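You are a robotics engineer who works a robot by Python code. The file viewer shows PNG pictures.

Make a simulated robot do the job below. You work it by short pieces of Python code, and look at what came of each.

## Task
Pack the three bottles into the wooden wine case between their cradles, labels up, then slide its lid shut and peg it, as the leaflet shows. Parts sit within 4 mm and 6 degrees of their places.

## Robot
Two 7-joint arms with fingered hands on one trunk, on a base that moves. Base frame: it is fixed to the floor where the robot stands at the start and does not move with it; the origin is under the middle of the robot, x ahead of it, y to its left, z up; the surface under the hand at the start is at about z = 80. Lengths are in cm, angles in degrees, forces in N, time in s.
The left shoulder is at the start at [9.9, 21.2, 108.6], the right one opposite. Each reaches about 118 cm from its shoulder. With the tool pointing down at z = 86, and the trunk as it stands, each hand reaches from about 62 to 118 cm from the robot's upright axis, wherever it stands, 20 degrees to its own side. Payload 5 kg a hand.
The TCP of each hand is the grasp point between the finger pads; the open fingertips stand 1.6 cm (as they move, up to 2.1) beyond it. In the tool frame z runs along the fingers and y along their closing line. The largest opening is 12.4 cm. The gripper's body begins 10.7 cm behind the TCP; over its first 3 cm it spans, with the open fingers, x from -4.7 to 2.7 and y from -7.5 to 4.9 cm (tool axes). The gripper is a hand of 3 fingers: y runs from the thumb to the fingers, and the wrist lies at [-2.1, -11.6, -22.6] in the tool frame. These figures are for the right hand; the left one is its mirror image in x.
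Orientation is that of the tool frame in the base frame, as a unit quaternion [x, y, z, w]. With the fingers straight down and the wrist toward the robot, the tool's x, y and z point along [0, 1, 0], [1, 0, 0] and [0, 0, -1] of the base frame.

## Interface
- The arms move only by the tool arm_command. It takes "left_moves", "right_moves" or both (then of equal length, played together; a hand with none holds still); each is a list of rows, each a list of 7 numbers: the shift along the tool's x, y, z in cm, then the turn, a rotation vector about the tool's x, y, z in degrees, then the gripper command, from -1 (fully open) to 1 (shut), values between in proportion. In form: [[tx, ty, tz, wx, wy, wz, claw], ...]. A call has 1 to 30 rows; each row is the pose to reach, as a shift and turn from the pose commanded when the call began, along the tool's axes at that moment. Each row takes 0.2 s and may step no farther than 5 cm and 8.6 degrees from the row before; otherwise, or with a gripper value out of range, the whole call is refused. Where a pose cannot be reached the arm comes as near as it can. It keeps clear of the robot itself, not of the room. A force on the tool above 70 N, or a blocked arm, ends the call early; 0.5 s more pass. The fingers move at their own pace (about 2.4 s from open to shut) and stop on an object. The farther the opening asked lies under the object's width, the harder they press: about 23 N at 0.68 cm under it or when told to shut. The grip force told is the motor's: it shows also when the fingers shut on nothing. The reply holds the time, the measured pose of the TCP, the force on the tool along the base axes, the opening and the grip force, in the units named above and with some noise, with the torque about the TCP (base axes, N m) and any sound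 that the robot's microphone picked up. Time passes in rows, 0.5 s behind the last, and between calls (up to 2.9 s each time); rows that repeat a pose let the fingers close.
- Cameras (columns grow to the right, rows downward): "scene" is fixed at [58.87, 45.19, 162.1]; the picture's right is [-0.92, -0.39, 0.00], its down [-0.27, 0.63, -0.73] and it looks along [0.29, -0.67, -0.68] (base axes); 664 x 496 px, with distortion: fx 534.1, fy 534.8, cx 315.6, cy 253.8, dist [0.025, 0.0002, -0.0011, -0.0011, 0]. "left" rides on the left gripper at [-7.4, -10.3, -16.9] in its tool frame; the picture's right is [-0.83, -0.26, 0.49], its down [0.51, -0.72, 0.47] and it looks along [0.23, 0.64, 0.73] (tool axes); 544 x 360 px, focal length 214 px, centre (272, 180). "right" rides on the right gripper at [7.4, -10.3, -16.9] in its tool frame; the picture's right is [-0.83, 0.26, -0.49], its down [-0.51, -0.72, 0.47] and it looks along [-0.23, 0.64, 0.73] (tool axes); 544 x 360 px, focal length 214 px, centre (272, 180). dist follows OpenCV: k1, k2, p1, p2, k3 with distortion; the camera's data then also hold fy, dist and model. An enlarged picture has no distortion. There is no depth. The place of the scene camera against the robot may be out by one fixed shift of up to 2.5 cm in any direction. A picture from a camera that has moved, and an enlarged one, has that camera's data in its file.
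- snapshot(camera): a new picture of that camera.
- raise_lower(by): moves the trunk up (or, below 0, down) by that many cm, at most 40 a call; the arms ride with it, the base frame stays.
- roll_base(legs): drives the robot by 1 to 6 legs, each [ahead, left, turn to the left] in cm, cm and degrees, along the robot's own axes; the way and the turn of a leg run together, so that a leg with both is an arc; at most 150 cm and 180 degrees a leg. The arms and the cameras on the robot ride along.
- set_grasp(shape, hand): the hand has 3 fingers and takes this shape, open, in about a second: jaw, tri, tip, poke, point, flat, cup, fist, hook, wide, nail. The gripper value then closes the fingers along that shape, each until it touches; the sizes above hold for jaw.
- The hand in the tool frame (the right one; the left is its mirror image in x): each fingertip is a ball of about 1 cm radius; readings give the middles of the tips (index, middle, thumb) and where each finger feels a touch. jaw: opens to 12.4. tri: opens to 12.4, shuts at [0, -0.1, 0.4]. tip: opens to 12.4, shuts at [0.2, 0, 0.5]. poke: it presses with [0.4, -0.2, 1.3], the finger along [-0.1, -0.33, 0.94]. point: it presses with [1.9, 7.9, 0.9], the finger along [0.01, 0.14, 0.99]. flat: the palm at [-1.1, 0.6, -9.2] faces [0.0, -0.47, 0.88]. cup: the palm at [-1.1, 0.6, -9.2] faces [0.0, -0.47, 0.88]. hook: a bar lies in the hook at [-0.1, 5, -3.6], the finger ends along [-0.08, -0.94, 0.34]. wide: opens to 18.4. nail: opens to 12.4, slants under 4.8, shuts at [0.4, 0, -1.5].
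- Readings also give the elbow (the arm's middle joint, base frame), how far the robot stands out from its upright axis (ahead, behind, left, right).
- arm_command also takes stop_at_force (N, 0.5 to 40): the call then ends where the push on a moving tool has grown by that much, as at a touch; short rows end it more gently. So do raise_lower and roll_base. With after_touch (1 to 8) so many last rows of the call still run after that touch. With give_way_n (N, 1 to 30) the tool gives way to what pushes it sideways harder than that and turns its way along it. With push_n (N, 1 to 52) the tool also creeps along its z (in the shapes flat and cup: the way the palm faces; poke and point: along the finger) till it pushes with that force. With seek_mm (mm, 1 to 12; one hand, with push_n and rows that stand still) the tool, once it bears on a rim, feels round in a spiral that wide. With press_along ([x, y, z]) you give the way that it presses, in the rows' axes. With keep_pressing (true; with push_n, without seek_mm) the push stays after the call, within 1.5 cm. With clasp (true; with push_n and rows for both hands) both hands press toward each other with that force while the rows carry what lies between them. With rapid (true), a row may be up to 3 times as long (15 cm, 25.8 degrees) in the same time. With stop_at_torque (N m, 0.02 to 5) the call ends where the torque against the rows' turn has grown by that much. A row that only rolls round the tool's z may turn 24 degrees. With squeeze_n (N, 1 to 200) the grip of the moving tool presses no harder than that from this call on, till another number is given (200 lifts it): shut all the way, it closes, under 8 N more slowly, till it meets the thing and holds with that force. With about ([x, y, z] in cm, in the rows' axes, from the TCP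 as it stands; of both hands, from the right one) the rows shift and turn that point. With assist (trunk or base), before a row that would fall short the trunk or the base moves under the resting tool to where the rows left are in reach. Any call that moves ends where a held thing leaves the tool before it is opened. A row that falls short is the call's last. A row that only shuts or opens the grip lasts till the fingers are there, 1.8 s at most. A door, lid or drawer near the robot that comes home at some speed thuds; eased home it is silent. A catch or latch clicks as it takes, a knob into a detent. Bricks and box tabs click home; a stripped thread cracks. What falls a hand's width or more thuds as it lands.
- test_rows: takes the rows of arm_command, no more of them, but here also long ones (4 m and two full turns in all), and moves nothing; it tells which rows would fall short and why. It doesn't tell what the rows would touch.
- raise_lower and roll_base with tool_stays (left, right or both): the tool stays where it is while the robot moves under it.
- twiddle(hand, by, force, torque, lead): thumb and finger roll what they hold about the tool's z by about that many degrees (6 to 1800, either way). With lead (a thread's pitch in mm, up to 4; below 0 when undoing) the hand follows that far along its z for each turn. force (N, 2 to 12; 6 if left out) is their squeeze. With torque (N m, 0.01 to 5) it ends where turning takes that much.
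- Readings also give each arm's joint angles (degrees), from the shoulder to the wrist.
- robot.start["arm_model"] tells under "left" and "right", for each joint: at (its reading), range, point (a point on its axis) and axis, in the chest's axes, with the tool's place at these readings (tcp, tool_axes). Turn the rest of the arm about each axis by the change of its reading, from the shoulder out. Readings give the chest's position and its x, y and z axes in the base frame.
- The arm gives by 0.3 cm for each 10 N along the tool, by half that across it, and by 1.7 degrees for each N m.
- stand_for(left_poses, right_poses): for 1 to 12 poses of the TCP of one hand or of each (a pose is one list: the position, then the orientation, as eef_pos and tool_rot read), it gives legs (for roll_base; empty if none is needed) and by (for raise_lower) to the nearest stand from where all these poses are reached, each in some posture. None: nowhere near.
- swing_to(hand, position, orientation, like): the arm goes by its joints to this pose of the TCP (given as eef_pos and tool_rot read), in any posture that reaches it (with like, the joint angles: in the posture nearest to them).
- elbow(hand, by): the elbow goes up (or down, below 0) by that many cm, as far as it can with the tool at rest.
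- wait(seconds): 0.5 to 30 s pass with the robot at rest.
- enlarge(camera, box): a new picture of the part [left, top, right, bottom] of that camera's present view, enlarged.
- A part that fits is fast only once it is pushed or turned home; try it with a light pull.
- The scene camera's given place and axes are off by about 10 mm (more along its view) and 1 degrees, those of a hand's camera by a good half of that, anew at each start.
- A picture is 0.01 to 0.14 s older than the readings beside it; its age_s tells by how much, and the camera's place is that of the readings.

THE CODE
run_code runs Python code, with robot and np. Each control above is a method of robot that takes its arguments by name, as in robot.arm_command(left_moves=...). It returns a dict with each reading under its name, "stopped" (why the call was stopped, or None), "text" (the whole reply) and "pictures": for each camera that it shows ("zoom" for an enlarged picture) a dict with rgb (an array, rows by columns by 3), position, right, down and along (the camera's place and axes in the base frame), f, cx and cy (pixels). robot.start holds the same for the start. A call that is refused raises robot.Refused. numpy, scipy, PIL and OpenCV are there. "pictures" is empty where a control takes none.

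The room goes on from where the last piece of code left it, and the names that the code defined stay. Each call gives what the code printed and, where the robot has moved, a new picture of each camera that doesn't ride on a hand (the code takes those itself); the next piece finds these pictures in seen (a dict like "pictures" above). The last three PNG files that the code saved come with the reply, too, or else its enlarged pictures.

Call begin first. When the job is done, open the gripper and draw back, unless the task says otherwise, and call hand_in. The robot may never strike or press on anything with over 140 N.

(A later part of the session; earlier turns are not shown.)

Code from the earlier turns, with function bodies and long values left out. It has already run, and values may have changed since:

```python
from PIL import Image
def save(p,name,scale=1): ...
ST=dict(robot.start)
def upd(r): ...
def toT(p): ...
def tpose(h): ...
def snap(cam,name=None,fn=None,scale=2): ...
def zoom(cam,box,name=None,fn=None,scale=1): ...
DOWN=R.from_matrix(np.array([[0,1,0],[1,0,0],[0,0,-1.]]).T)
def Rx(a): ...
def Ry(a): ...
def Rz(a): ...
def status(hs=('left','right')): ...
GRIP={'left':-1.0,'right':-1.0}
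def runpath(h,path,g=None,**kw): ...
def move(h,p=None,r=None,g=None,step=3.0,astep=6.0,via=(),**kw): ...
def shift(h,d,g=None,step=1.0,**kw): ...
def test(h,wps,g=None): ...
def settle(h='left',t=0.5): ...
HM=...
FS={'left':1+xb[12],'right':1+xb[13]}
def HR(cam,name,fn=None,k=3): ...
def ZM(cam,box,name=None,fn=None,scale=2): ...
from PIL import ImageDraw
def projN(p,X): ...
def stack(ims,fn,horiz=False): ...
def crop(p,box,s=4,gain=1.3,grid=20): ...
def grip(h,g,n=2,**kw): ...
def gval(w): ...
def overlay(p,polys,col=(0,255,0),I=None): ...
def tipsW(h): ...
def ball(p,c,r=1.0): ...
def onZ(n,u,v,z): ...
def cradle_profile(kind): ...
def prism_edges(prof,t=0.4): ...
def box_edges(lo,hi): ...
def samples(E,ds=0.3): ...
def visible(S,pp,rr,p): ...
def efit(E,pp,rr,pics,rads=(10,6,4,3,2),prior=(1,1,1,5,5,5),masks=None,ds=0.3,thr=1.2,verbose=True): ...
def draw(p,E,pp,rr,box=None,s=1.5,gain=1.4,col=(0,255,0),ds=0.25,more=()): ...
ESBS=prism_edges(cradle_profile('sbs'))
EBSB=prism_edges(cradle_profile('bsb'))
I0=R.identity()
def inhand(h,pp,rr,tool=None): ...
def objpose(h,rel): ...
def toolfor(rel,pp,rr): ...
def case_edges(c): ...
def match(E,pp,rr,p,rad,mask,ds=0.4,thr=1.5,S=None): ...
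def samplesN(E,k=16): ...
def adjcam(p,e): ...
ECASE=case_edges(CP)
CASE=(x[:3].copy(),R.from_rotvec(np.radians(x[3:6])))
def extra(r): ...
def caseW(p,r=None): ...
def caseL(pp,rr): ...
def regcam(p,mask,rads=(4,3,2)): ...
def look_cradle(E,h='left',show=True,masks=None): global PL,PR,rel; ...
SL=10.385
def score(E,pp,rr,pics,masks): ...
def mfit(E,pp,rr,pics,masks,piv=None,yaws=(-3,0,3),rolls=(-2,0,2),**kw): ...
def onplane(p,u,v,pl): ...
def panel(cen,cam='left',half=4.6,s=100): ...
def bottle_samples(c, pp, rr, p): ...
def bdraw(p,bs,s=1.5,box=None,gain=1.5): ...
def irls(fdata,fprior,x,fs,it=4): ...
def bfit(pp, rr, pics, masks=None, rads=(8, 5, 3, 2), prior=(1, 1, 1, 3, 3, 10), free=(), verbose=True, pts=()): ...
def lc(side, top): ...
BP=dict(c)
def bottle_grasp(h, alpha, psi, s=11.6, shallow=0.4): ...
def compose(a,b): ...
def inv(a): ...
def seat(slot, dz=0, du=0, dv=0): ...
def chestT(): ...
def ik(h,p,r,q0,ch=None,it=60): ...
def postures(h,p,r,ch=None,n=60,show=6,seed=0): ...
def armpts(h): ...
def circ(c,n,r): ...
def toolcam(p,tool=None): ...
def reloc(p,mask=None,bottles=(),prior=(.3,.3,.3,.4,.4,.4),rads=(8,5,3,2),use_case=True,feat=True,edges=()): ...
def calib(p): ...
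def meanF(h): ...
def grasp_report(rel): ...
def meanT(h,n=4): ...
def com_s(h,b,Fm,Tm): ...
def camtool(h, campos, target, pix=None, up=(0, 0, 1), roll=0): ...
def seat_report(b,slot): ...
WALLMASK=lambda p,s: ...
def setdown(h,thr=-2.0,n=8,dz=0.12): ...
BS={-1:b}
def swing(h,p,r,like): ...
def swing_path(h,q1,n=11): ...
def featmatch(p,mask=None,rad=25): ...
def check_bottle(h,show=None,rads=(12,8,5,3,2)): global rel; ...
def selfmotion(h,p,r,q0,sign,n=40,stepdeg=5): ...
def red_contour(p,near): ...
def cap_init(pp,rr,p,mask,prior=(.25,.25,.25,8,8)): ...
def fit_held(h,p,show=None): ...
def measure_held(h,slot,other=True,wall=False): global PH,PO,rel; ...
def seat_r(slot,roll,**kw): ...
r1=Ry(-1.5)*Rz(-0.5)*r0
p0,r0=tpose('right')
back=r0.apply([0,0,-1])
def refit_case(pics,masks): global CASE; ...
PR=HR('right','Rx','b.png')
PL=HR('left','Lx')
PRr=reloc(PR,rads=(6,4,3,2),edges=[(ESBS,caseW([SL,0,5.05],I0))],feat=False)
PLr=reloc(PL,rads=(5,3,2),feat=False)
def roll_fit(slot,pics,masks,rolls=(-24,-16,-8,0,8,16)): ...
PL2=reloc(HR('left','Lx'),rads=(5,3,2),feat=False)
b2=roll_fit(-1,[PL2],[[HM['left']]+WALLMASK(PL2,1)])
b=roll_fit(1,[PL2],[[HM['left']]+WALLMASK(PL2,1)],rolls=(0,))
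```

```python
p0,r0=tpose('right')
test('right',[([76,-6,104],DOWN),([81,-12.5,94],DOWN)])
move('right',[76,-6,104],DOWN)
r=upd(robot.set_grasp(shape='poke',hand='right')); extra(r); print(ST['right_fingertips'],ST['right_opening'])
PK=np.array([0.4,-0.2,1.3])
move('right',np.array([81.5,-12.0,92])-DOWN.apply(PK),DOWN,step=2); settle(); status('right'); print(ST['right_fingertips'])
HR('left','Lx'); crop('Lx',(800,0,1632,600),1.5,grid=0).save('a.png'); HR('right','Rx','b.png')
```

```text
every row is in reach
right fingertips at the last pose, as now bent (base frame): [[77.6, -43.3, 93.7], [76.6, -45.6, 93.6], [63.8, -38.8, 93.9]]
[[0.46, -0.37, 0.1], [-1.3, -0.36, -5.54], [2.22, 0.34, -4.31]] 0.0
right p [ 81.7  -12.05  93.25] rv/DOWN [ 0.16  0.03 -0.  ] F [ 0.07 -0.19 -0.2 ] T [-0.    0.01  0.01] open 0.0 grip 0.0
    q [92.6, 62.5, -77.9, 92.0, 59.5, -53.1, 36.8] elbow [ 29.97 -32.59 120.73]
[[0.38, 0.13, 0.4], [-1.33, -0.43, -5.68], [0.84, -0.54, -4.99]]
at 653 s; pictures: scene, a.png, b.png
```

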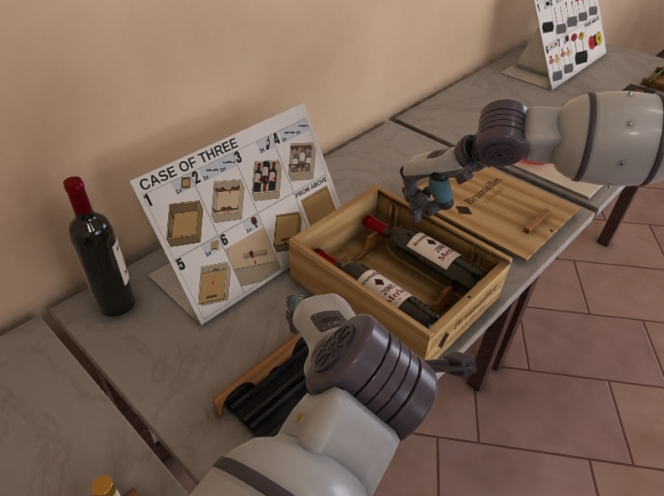

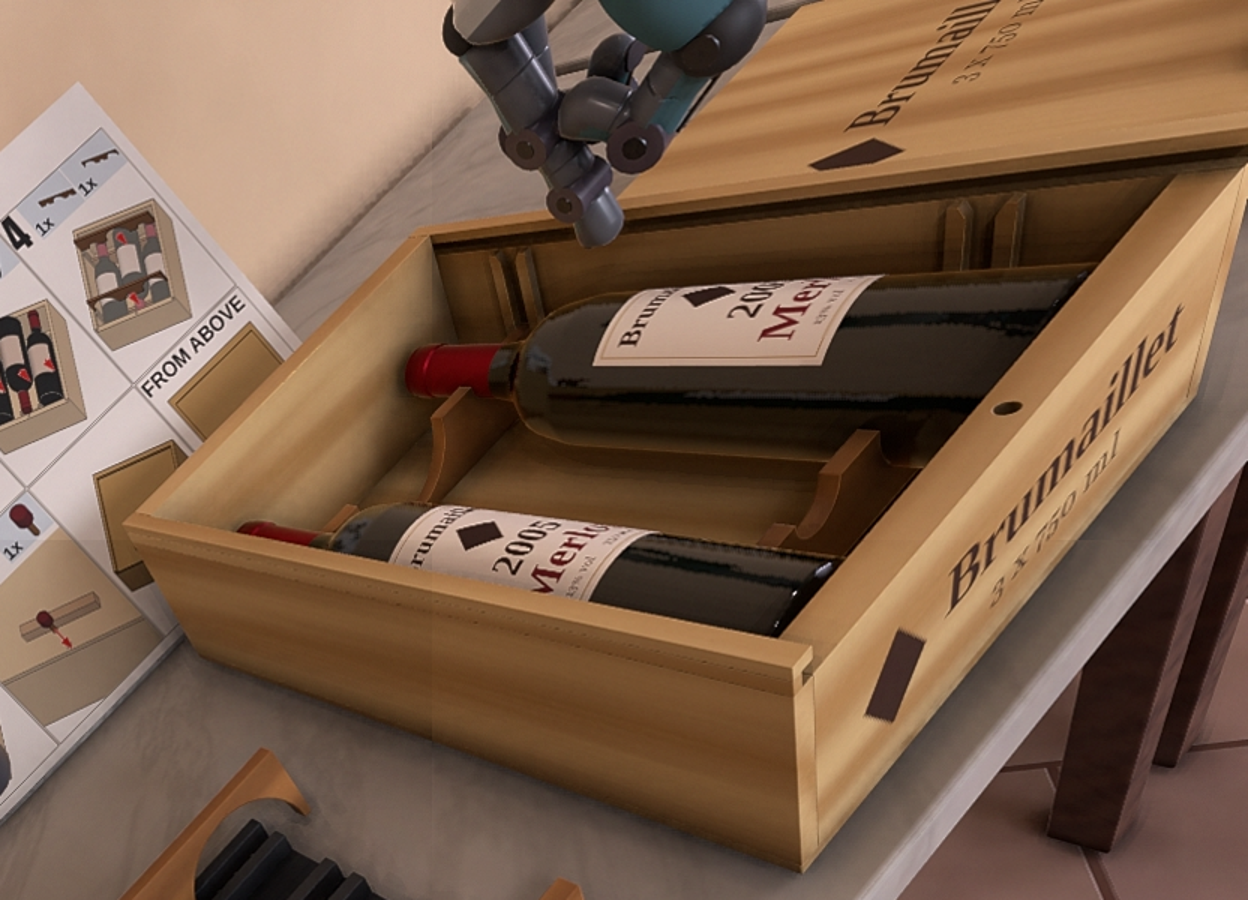

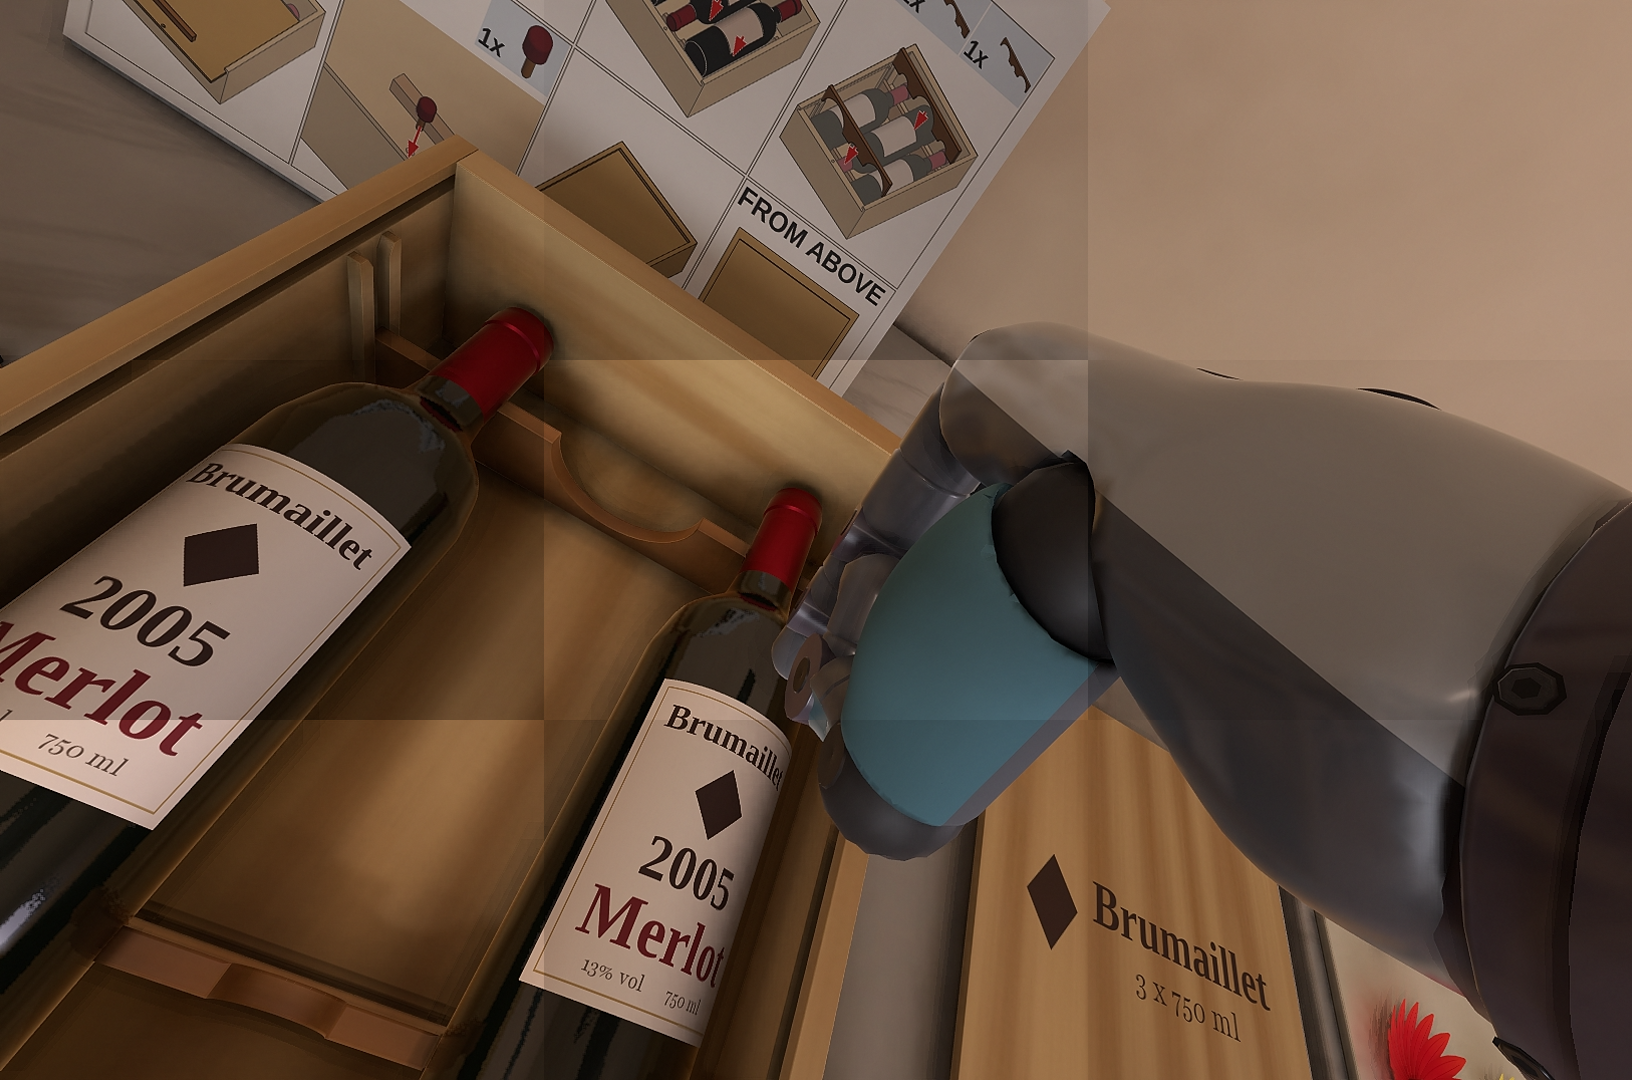

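```python
RMASKP=[[1632,490],[1400,380],[1040,310],[960,335],[880,450],[765,640],[780,720],[815,800],[860,865],[950,860],[1110,690],[1250,900],[1520,1080],[1632,1080]]
def survey(slots,rmask=None,lmask=None,show='a.png',rolls=(-12,-6,0,6,12)):
    global PRr,PLr
    rmask=rmask or RMASKP; lmask=lmask if lmask is not None else HM['left']
    PRr=reloc(HR('right','Rx'),[rmask],rads=(6,4,3,2),feat=False,edges=[(ESBS,caseW([SL,0.08,5.08],I0)),(EBSB,caseW([-SL,0,5.03],I0))]); PLr=reloc(HR('left','Lx'),[lmask],rads=(6,4,3,2),feat=False)
    for s in slots: BS[s]=roll_fit(s,[PRr,PLr],[[rmask],[lmask]+WALLMASK(PLr,1)],rolls=rolls)
    if show: stack([bdraw(PRr,[BS[s] for s in slots],1.0),bdraw(PLr,[BS[s] for s in slots],1.2)],show,True)
survey([-1,1],show='b.png')
def tipto(P,**kw): return move('right',np.array(P)-DOWN.apply([0.4,0.1,1.4]),DOWN,**kw)
ax=BS[-1][0]+BS[-1][1].apply([0,0,16.8]); off=PRr['tool_true'][0]-PRr['tool'][0]; ax=ax-off; print(ax,off)
tipto(ax+[0,-0.4,4.6],step=1)
tipto(ax+[0,-0.4,3.0],step=0.15,stop_at_force=7); print(meanF('right'),tpose('right')[0],ST['right_touch'],ST['right_fingertips'])
```

```text
right reloc n 0 [190, 119, 76] med 0.57 true tool - reading [0.02 0.07 0.09] [-0.26  0.22 -0.16]
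left reloc n 0 [809] med 0.10 true tool - reading [-0.05 -0.19 -0.03] [-0.14 -0.01  0.06]
  slot -1 du -0.17 | body dv 0.31 dz 0.27 | neck dv 0.16 dz 0.04 | roll (label toward +V) -10.2
  slot 1 du 0.05 | body dv 0.13 dz 0.13 | neck dv 0.07 dz 0.04 | roll (label toward +V) 1.2
[ 81.52 -11.59  84.97] [0.02 0.07 0.09]
  >> stopped in row 14 (right hand): the force on the tool changed by as much as was asked; the commanded pose now lies on the row's line, as far along as the tool got
STOPPED: stopped in row 14 (right hand): the force on the tool changed by as much as was asked; the commanded pose now lies on the row's line, as far along as the tool got
  off by [-0.01 -0.11  0.68] 0.2
[0.83 1.04 3.27] [ 81.53 -12.51  90.02] [[0.5, 0.54, 1.54], None, None] [[0.36, 0.15, 0.38], [-1.33, -0.43, -5.68], [0.9, -0.46, -4.97]]
at 675 s; pictures: scene, b.png
```

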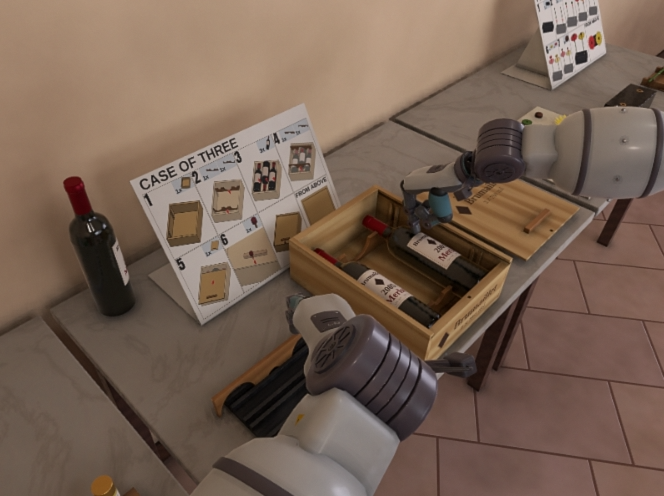

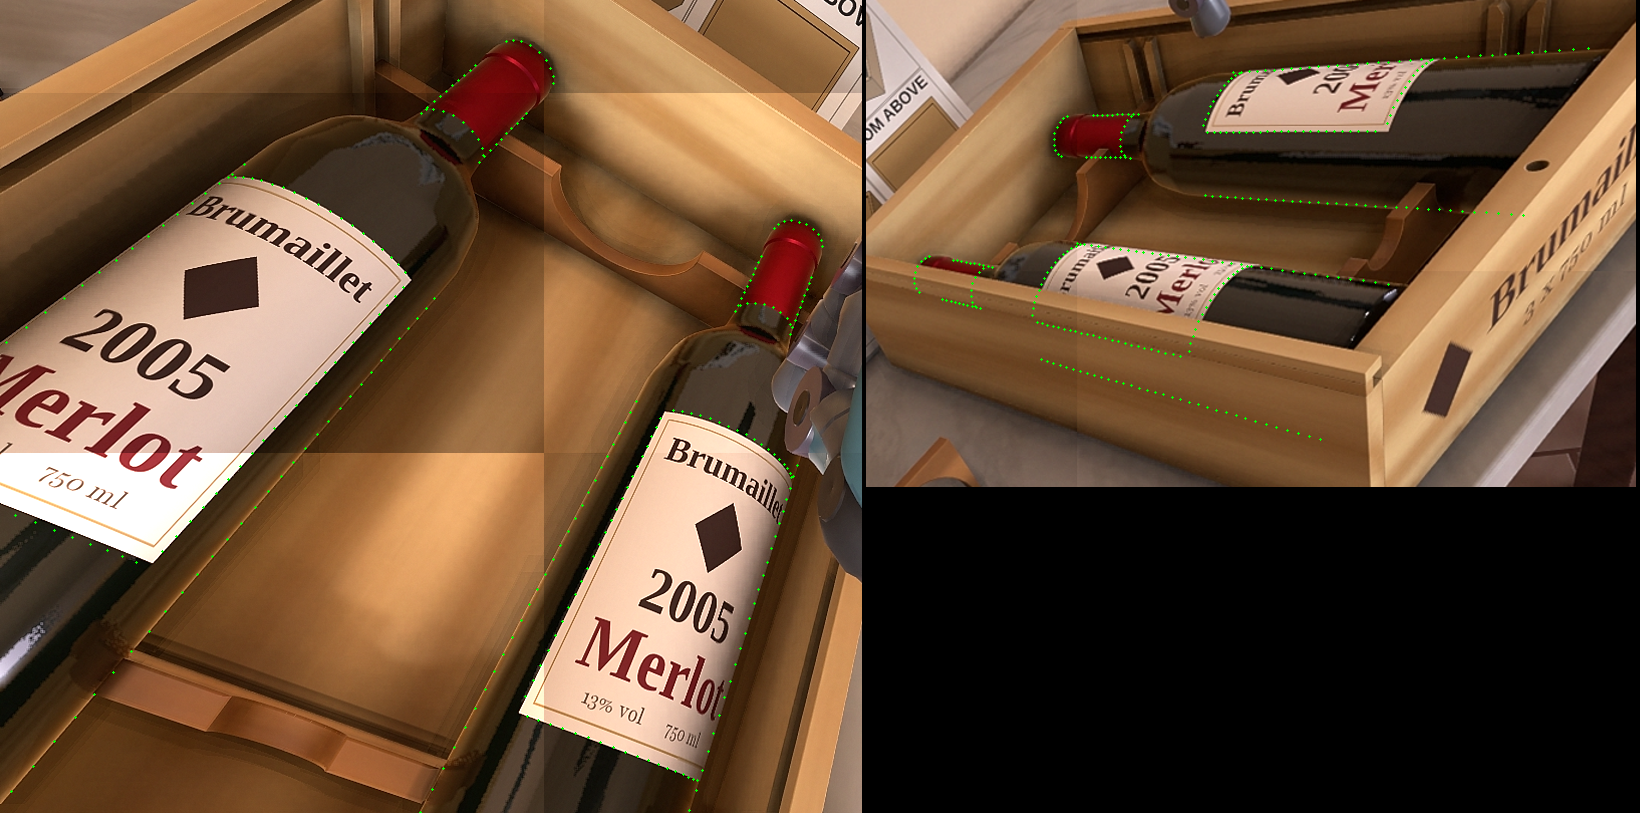

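```python
def quick_roll(slot,cam='left',ref=None,mask=None):
    ref=ref or PLr; z=zoom(cam,[300,0,544,162]); q=dict(z)
    for k in('position','right','down','along'): q[k]=ref[k]
    q['f']=z['f']*FS[cam]; best=None
    for d in(-4,0,4,8):
        b=bfit(BS[slot][0],Rx(-d)*BS[slot][1],[q],masks=[WALLMASK(q,1)],prior=(.01,.01,.05,.02,.02,20),rads=(4,3,2),verbose=False)
        S=bottle_samples(BP,*b,q); idx,m,nn,w=match(None,*b,q,2,None,S=S,thr=12); dd=np.einsum('ij,ij->i',projN(q,b[0]+b[1].apply(S[idx,:3]))-m,nn); s=np.sum(np.exp(-dd*dd))
        if best is None or s>best[0]: best=(s,b)
    lb=best[1][1].apply([1,0,0]); return np.degrees(np.arctan2(lb[1],lb[2]))
print('roll',quick_roll(-1))
def nudge(h,d,n=2):
    r0=tpose(h)[1]; d=r0.inv().apply(np.array(d,float))
    r=upd(robot.arm_command(**{h+'_moves':[list(map(float,d*t))+[0,0,0,GRIP[h]] for t in list(np.arange(1,n+1)/n)+[1,1]]})); extra(r)
    return toT(r.get(h+'_mean force',r[h+'_force']))
print(nudge('right',[0,0,-0.25]))
for i in range(6):
    F_=nudge('right',[0,0.18,0]); ro=quick_roll(-1); print(F_,tpose('right')[0],ST['right_fingertips'][0],'roll %.1f'%ro)
    if ro>-1.5 or abs(F_[1])>12: break
```

```text
roll -10.43958579834451
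[1.05 0.37 6.57]
[ 0.22 -0.48  6.64] [ 81.62 -12.51  89.89] [0.52, 0.03, 0.46] roll -9.9
[-0.31 -0.25  6.19] [ 81.44 -12.13  89.92] [0.52, 0.03, 0.46] roll -10.0
[-0.88  0.48  3.71] [ 81.4  -11.98  89.82] [0.52, 0.03, 0.46] roll -10.6
[-0.96 -0.13  5.99] [ 81.52 -11.68  90.12] [0.44, 0.25, 0.35] roll -10.3
[-0.92 -0.41  4.93] [ 81.46 -11.71  89.85] [0.5, -0.04, 0.37] roll -9.9
[ 0.31 -0.35  4.34] [ 81.59 -11.51  89.97] [0.36, 0.24, 0.5] roll -10.1
at 699 s; pictures: scene, 1183_zoom.png, 1185_zoom.png, 1187_zoom.png
```

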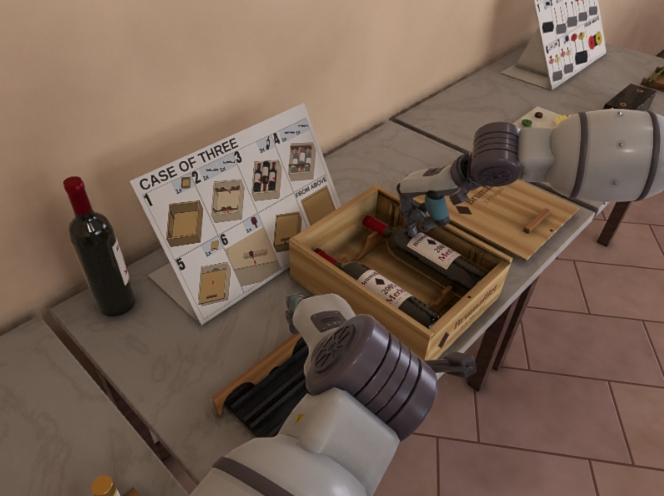

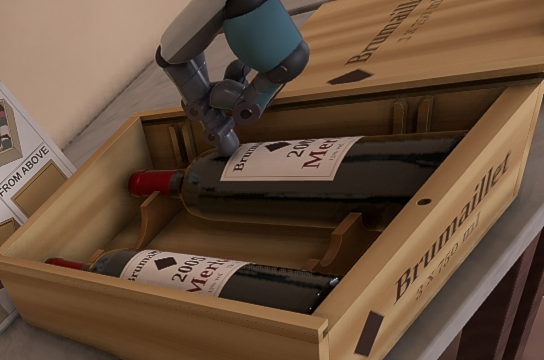

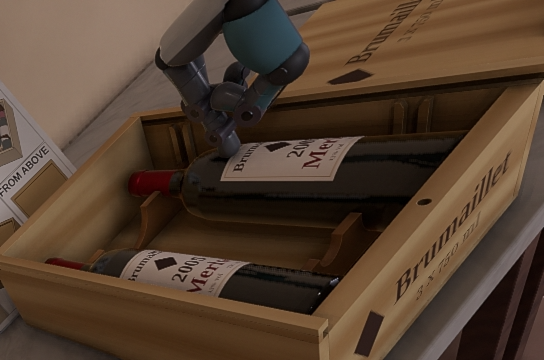

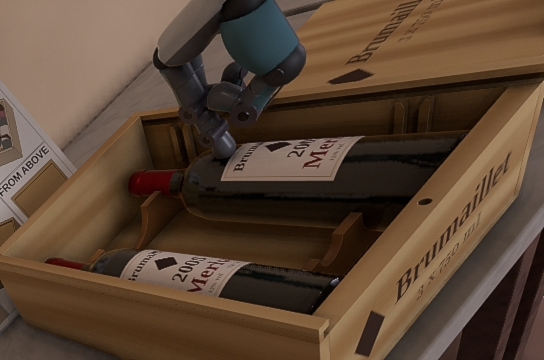

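```python
shift('right',[0,0,5],step=1)
import os
fs=sorted(os.listdir('.')); print(len(fs),[f for f in fs if 'scene' in f][-40:],[f for f in fs if 'scene' not in f][-12:])
```

```text
10 [] ['.link', '.mark', '.new', '.shown', 'a.png', 'b.png', 'c.png', 'now.json', 'pics', 'printed.txt']
at 703 s; pictures: scene
```

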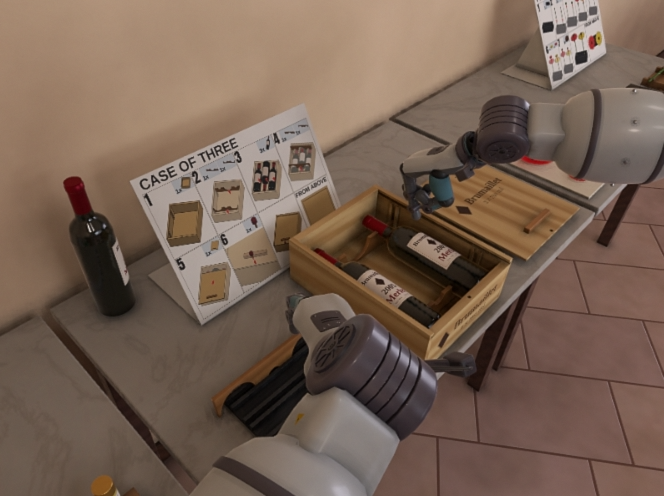

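```python
fs=sorted([f for f in os.listdir('pics') if 'scene' in f and f.endswith('.png')],key=lambda f:int(f.split('_')[0])); print(len(fs),fs)
sel=fs[-60:]; ims=[]
for f in sel:
    I=Image.open('pics/'+f).convert('RGB').crop((400,222,470,280)).resize((175,145),Image.BICUBIC); ImageDraw.Draw(I).text((2,2),f.split('_')[0],fill=(0,255,0)); ims.append(I)
o=Image.new('RGB',(175*10,145*6))
for i,I in enumerate(ims): o.paste(I,(175*(i%10),145*(i//10)))
o.save('a.png')
```

```text
59 ['000_scene.png', '001_scene.png', '011_scene.png', '015_scene.png', '019_scene.png', '032_scene.png', '106_scene.png', '191_scene.png', '200_scene.png', '218_scene.png', '222_scene.png', '237_scene.png', '264_scene.png', '288_scene.png', '310_scene.png', '334_scene.png', '357_scene.png', '379_scene.png', '418_scene.png', '439_scene.png', '464_scene.png', '509_scene.png', '533_scene.png', '559_scene.png', '566_scene.png', '591_scene.png', '594_scene.png', '607_scene.png', '631_scene.png', '647_scene.png', '673_scene.png', '699_scene.png', '714_scene.png', '729_scene.png', '752_scene.png', '774_scene.png', '796_scene.png', '825_scene.png', '830_scene.png', '832_scene.png', '837_scene.png', '850_scene.png', '867_scene.png', '893_scene.png', '908_scene.png', '942_scene.png', '944_scene.png', '958_scene.png', '980_scene.png', '1003_scene.png', '1032_scene.png', '1059_scene.png', '1086_scene.png', '1111_scene.png', '1123_scene.png', '1149_scene.png', '1173_scene.png', '1188_scene.png', '1190_scene.png']
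at 703 s; pictures: a.png
```

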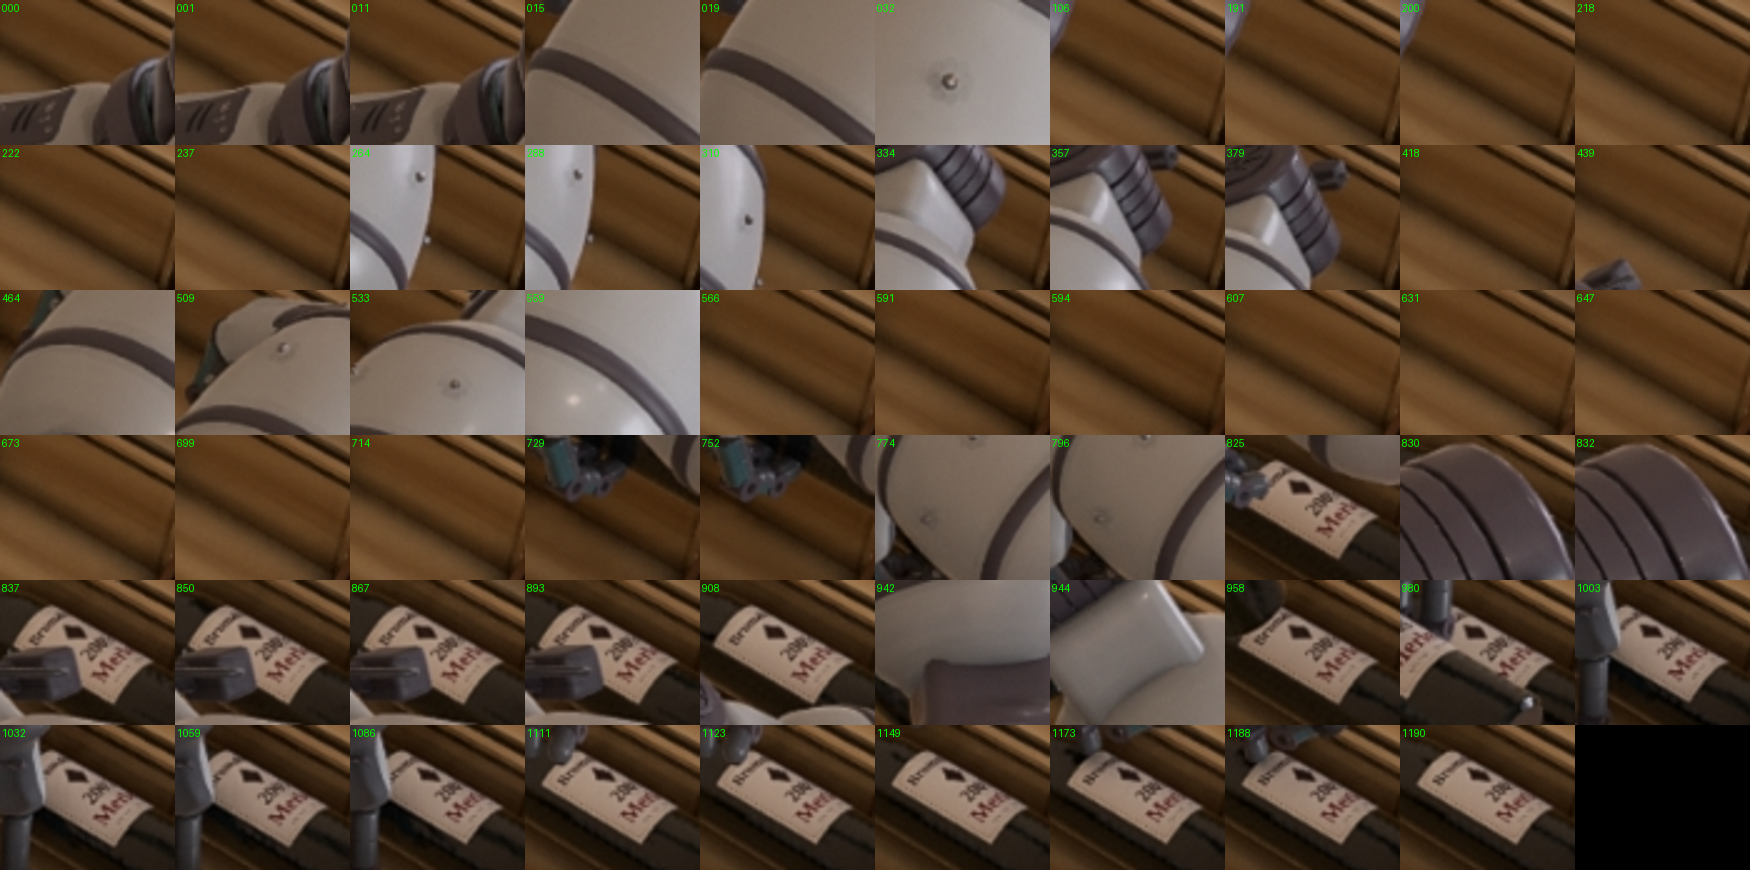

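```python
import inspect
print(status())
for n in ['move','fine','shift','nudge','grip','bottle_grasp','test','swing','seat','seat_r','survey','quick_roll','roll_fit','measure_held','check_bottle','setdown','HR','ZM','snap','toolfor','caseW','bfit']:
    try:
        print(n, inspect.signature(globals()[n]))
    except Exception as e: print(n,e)
p=snap('scene'); save(p['rgb'],'a.png')
p=snap('left'); save(p['rgb'],'b.png')
p=snap('right'); save(p['rgb'],'c.png')
```

```text
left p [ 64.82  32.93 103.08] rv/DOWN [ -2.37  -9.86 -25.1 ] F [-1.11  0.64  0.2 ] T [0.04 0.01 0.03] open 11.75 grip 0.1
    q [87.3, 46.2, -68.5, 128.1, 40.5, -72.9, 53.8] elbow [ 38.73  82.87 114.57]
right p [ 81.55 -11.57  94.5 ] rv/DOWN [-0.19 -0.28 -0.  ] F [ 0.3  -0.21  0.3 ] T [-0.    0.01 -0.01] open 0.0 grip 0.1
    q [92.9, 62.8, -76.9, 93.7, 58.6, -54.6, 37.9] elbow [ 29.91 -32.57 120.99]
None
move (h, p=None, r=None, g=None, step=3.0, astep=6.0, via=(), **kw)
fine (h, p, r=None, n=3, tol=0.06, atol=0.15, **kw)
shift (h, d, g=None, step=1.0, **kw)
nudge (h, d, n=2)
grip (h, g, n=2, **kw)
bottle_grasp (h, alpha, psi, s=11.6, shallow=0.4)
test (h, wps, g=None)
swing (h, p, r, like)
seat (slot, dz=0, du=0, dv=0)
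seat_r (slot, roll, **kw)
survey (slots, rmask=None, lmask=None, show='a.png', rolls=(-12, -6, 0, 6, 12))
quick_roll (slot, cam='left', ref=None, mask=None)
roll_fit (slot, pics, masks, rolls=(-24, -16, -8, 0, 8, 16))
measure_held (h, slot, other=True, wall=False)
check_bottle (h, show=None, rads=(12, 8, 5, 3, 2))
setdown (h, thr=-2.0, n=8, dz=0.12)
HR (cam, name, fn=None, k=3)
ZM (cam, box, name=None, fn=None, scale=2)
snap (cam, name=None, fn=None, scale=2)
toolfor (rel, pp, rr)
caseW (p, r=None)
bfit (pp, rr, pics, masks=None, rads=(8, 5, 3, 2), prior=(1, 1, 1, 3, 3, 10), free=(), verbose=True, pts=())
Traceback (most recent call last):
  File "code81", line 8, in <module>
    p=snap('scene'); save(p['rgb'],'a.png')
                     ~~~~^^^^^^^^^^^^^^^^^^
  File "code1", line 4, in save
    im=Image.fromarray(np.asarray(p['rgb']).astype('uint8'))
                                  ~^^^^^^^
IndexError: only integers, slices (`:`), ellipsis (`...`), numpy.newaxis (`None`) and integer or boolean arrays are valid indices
at 705 s; pictures: none, as the robot has not moved
```

```python
p=snap('scene'); save(p,'a.png')
p=snap('left'); save(p,'b.png')
p=snap('right'); save(p,'c.png')
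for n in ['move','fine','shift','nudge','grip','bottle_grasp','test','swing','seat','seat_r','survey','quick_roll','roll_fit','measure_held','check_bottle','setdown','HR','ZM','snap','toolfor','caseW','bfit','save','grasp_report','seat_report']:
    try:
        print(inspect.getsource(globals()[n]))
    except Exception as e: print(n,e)
```

```text
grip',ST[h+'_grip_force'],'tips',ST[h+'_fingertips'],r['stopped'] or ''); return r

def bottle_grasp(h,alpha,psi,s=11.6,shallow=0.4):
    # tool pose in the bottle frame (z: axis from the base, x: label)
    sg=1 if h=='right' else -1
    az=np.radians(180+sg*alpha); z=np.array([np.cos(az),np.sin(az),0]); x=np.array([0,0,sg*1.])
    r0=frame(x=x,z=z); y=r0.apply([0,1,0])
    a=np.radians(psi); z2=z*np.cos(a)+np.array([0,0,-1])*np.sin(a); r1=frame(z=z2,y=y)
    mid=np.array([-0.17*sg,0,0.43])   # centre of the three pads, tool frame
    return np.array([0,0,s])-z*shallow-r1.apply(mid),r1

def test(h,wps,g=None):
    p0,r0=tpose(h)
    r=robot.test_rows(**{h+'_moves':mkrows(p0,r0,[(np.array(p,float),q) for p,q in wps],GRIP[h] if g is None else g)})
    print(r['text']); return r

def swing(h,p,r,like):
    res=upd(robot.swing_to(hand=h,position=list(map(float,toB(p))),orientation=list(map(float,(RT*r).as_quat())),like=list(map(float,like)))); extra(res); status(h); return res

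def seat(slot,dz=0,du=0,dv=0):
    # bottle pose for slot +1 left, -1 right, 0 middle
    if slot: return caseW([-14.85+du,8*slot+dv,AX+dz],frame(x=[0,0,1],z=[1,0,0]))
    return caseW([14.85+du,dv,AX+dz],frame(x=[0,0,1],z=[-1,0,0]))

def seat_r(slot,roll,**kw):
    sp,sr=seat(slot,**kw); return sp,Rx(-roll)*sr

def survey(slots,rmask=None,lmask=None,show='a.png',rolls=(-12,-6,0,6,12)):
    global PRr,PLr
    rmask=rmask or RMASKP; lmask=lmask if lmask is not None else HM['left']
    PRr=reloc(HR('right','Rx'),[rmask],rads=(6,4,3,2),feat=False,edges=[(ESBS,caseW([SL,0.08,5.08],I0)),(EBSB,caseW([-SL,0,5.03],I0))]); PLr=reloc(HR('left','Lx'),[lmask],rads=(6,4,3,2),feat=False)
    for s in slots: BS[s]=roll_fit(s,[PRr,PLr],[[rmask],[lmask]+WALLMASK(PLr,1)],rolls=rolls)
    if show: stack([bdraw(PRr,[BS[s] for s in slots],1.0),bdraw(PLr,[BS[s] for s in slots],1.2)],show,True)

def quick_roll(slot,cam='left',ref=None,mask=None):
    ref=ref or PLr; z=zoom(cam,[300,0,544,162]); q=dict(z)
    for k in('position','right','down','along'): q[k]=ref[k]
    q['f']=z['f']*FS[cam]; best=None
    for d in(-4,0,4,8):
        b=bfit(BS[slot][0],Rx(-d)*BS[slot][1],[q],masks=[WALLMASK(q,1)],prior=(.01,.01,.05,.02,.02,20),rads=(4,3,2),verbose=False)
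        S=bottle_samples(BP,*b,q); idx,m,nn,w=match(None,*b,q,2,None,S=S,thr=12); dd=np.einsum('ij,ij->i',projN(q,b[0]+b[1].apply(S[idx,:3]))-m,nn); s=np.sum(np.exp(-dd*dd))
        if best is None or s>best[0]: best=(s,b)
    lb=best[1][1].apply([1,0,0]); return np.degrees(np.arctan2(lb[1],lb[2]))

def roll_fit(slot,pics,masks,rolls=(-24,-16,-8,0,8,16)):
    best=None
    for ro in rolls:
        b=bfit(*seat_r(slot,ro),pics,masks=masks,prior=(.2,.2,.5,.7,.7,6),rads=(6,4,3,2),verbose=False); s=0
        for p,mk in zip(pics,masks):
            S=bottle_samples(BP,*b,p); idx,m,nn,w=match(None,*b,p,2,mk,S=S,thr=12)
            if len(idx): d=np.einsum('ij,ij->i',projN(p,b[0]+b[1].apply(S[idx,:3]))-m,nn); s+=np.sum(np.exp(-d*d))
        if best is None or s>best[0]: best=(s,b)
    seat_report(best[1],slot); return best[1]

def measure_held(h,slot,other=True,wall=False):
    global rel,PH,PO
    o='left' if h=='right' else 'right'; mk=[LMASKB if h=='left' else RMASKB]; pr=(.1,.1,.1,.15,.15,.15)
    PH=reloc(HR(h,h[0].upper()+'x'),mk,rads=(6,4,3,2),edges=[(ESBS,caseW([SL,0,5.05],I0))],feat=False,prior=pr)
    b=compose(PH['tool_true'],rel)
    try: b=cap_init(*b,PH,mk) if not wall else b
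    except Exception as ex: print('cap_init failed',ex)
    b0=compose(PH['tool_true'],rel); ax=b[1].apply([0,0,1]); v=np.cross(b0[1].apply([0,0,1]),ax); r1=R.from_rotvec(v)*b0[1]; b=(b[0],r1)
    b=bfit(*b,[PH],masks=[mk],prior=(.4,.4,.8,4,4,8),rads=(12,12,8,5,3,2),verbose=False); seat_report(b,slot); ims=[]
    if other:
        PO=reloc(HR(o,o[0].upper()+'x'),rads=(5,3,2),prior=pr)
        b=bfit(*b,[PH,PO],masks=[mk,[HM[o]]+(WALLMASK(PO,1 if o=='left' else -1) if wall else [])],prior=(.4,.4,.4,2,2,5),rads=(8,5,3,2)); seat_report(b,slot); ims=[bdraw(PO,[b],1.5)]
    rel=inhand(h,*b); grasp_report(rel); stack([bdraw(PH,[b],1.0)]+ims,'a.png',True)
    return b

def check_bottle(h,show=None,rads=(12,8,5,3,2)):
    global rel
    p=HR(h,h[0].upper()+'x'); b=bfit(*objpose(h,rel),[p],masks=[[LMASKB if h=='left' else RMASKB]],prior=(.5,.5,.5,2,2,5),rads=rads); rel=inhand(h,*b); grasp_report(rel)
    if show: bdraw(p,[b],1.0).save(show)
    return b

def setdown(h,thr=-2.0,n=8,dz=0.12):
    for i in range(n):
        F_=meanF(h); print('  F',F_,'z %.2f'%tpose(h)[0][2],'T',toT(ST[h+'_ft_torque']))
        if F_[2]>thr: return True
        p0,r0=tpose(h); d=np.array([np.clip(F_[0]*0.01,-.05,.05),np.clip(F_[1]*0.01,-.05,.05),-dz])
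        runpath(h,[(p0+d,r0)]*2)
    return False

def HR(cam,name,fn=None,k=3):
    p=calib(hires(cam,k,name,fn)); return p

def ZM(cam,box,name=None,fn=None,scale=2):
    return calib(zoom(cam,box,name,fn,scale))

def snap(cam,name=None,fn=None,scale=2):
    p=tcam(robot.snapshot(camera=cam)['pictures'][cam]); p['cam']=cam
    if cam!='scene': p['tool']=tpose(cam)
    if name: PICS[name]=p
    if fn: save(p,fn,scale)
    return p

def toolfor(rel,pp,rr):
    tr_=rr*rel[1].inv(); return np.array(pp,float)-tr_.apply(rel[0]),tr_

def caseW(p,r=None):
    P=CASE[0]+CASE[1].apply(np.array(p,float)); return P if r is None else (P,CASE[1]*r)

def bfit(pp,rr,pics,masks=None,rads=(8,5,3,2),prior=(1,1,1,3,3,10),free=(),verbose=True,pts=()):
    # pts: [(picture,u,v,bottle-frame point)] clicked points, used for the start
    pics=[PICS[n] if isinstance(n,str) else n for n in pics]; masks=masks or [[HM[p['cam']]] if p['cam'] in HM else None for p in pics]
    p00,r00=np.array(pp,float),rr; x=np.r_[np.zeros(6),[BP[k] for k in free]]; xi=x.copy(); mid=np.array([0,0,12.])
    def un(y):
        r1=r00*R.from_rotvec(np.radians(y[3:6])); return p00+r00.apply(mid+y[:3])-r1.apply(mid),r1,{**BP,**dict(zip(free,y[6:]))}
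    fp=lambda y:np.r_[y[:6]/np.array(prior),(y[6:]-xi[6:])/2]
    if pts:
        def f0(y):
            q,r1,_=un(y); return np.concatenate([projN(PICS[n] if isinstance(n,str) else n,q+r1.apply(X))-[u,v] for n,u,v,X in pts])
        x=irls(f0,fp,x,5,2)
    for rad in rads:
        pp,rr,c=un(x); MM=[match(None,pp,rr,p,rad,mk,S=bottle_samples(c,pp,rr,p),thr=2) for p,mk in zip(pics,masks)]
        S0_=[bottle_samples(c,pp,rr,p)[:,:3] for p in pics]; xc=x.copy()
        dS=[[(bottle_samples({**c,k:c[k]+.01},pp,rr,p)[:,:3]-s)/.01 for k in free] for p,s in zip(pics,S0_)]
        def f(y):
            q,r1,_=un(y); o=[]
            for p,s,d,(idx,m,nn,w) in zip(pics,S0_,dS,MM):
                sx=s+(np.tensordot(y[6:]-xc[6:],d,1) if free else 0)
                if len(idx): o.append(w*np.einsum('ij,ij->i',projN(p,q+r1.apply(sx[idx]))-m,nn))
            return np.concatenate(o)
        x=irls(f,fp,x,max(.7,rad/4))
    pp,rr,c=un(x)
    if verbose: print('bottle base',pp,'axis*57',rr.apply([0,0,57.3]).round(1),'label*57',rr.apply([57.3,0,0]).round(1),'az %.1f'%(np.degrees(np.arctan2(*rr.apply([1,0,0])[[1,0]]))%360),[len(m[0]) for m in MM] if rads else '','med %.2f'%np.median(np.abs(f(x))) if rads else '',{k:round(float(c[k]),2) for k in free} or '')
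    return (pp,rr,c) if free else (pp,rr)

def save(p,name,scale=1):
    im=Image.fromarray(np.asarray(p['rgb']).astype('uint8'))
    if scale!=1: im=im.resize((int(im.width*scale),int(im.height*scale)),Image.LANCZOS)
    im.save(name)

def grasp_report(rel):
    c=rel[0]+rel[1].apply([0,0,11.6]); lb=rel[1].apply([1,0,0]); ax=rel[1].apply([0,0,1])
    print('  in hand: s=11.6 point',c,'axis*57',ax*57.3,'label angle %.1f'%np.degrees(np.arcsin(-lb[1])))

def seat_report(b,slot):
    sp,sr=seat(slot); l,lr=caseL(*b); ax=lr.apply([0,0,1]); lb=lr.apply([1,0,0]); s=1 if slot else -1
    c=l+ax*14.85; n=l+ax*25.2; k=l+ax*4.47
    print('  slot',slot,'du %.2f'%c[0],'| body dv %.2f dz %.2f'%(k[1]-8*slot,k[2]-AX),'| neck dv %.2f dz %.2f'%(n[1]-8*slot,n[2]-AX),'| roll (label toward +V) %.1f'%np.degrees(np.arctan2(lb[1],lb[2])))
at 709 s; pictures: a.png, b.png, c.png
```

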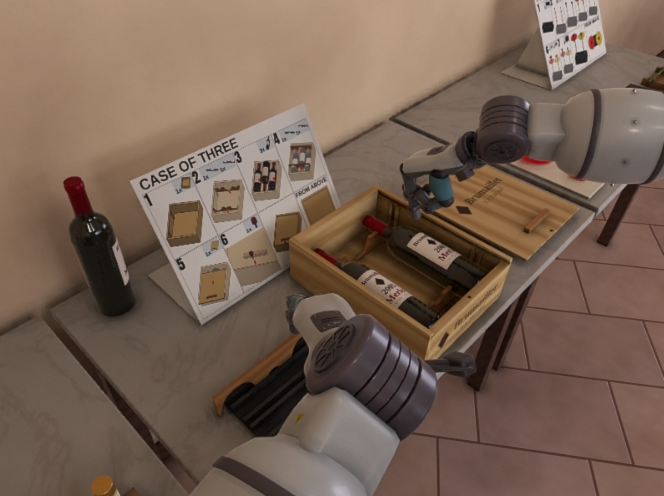

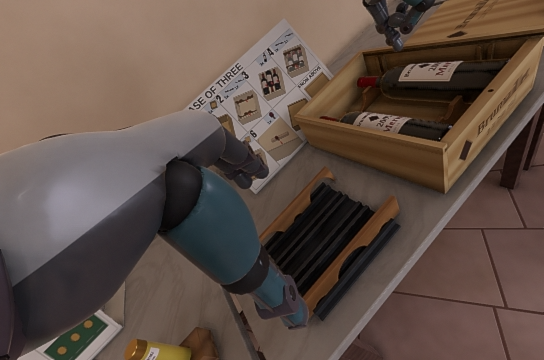

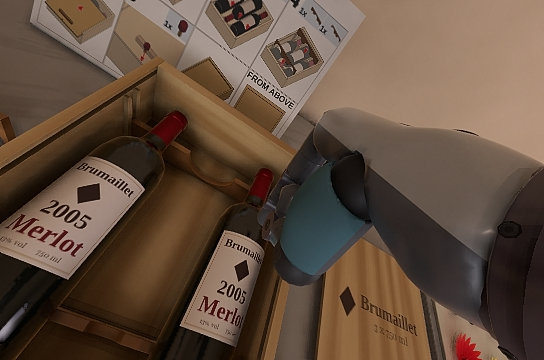

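```python
move('right',[81.5,-11.5,102],DOWN)
for sh in ['nail','tip']:
    upd(robot.set_grasp(shape=sh,hand='right')); GRIP['right']=-1
    print(sh,ST['right_fingertips'],ST['right_opening'])
    grip('right',gval(2.9),3)
    settle()
    globals()['P_'+sh]=(ZM('scene',[350,80,550,230]),ZM('left',[300,0,544,162]))
stack([Image.fromarray(np.asarray(q['rgb']).astype('uint8')) for q in (P_nail[0],P_tip[0])],'a.png')
def neck_pose(h,slot,s,tilt,pitch,yaw):
    sp,sr=seat(slot); c=sp+sr.apply([0,0,s])
    r=Rx(-tilt)*Ry(-pitch)*Rz(yaw)*DOWN
    return c-r.apply([0.2 if h=='right' else -0.2,0,0.5]),r
pp,rr=neck_pose('right',-1,23.5,30,15,90); print(pp,rr.apply([0,0,1]),rr.apply([0,1,0]))
postures('right',pp,rr)
pp,rr=neck_pose('right',-1,23.5,42,15,90)
postures('right',pp,rr)
```

```text
nail [[0.01, 6.7, 0.34], [-1.33, -0.43, -5.68], [-0.04, -6.85, 0.29]] 11.09
right opening 2.94 grip 0.0 tips [[0.39, 2.36, -1.49], [-1.33, -0.43, -5.68], [0.33, -2.47, -1.69]] 
tip [[0.07, 6.87, 0.35], [-1.29, -0.42, -5.59], [0.09, -7.05, 0.29]] 11.85
right opening 2.85 grip 0.0 tips [[0.07, 2.4, 0.49], [-1.32, -0.37, -5.64], [0.01, -2.48, 0.46]] 
[ 88.48 -11.46  85.39] [ 0.26 -0.48 -0.84] [-0.    0.87 -0.5 ]
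  margin 50 [ 99.  43. -88.  62.  88. -65. -80.] elbow [ 43. -21. 120.]
  margin 49 [104.  42. -98.  62.  95. -61. -80.] elbow [ 43. -21. 122.]
  margin 49 [104.  42. -98.  62.  95. -60. -80.] elbow [ 43. -21. 122.]
  margin 42 [  89.   41.  -69.   62. -104.   73.   99.] elbow [ 42. -21. 114.]
  margin 34 [  80.   36.  -47.   62. -118.   81.   95.] elbow [ 41. -18. 109.]
  margin 34 [ 79.  36. -47.  62.  62. -81. -85.] elbow [ 41. -18. 109.]
  margin 46 [ 99.  40. -89.  64.  75. -69. -72.] elbow [ 44. -20. 119.]
  margin 45 [ 105.   39. -102.   64.   82.  -64.  -71.] elbow [ 45. -19. 123.]
  margin 40 [ 108.   39. -107.   64.   86.  -61.  -71.] elbow [ 45. -19. 124.]
  margin 38 [  89.   39.  -70.   64. -117.   77.  105.] elbow [ 43. -19. 114.]
  margin 32 [ 81.  35. -53.  64.  52. -83. -80.] elbow [ 42. -17. 109.]
  margin 31 [  80.   35.  -51.   64. -129.   84.  100.] elbow [ 42. -17. 109.]
at 725 s; pictures: scene, a.png
```

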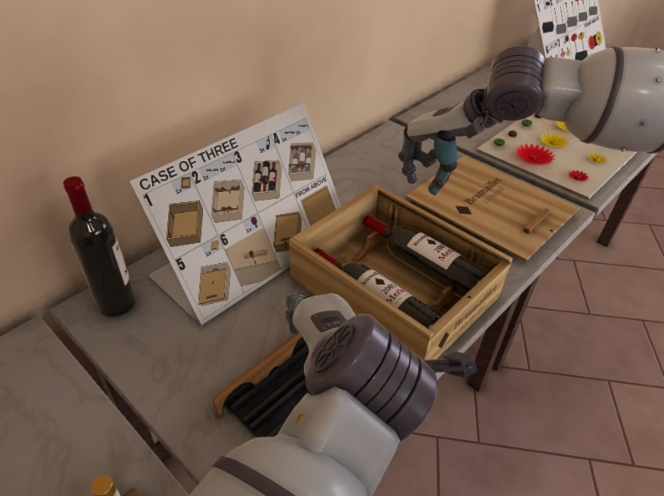

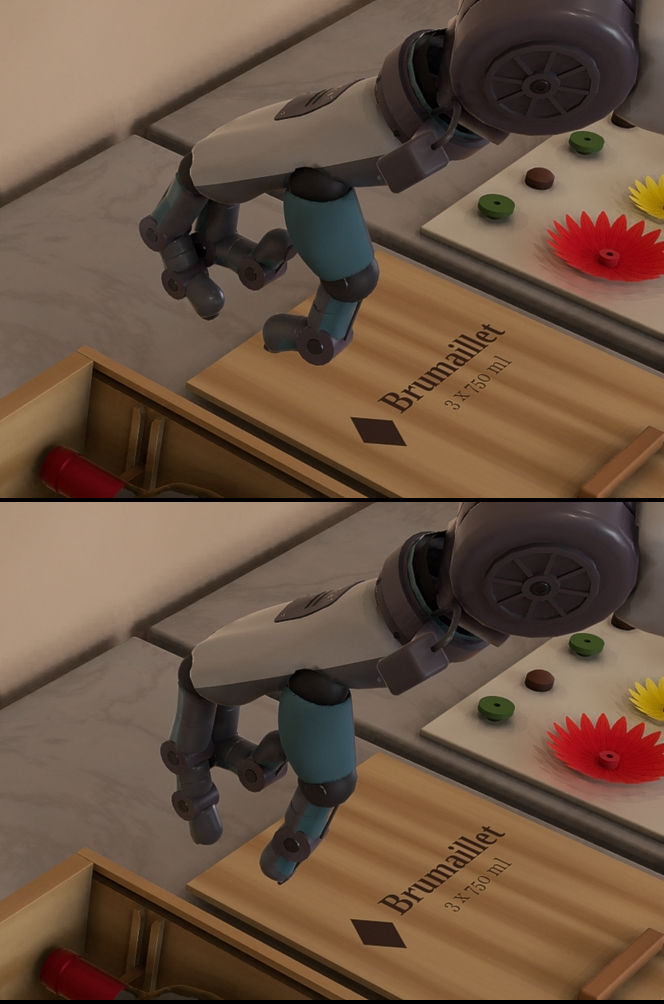

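```python
move('right',[84,-6,104],Rz(45)*DOWN); settle()
q=ZM('scene',[320,60,540,225]); 
def rect_tool(q,h,x=0,ys=(-13,10),hs=(-3,16),k=40,pose=None):
    import cv2
    tp,tr_=pose or tpose(h); Y,H=np.meshgrid(np.arange(ys[0],ys[1],1/k),np.arange(hs[1],hs[0],-1/k))
    P=tp+tr_.apply(np.c_[np.full(Y.size,x),Y.ravel(),-H.ravel()]); uv=projN(q,P).astype('float32')
    im=cv2.remap(np.asarray(q['rgb']).astype('uint8'),uv[:,0].reshape(Y.shape),uv[:,1].reshape(Y.shape),cv2.INTER_CUBIC)
    for y in range(ys[0],ys[1]):
        cv2.line(im,(int((y-ys[0])*k),0),(int((y-ys[0])*k),im.shape[0]),(255,255,0) if y%5==0 else (0,200,255),1); cv2.putText(im,str(y),(int((y-ys[0])*k)+2,12),0,.4,(255,255,255))
    for z in range(hs[0],hs[1]):
        cv2.line(im,(0,int((hs[1]-z)*k)),(im.shape[1],int((hs[1]-z)*k)),(255,255,0) if z%5==0 else (0,200,255),1); cv2.putText(im,str(z),(2,int((hs[1]-z)*k)-2),0,.4,(255,255,255))
    for t in ST[h+'_fingertips']: cv2.circle(im,(int((t[1]-ys[0])*k),int((hs[1]+t[2])*k)),k,(0,255,0),1)
    return Image.fromarray(im)
rect_tool(q,'right').save('a.png'); status('right')
```

```text
right p [ 83.95  -6.04 103.89] rv/DOWN [ 0.2   0.29 45.01] F [-0.52 -0.31 -0.5 ] T [ 0.02 -0.02  0.01] open 2.9 grip 0.0
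    q [98.9, 55.6, -71.5, 79.9, 96.2, -61.8, -25.6] elbow [ 35.25 -29.31 122.96]
at 731 s; pictures: scene, a.png
```

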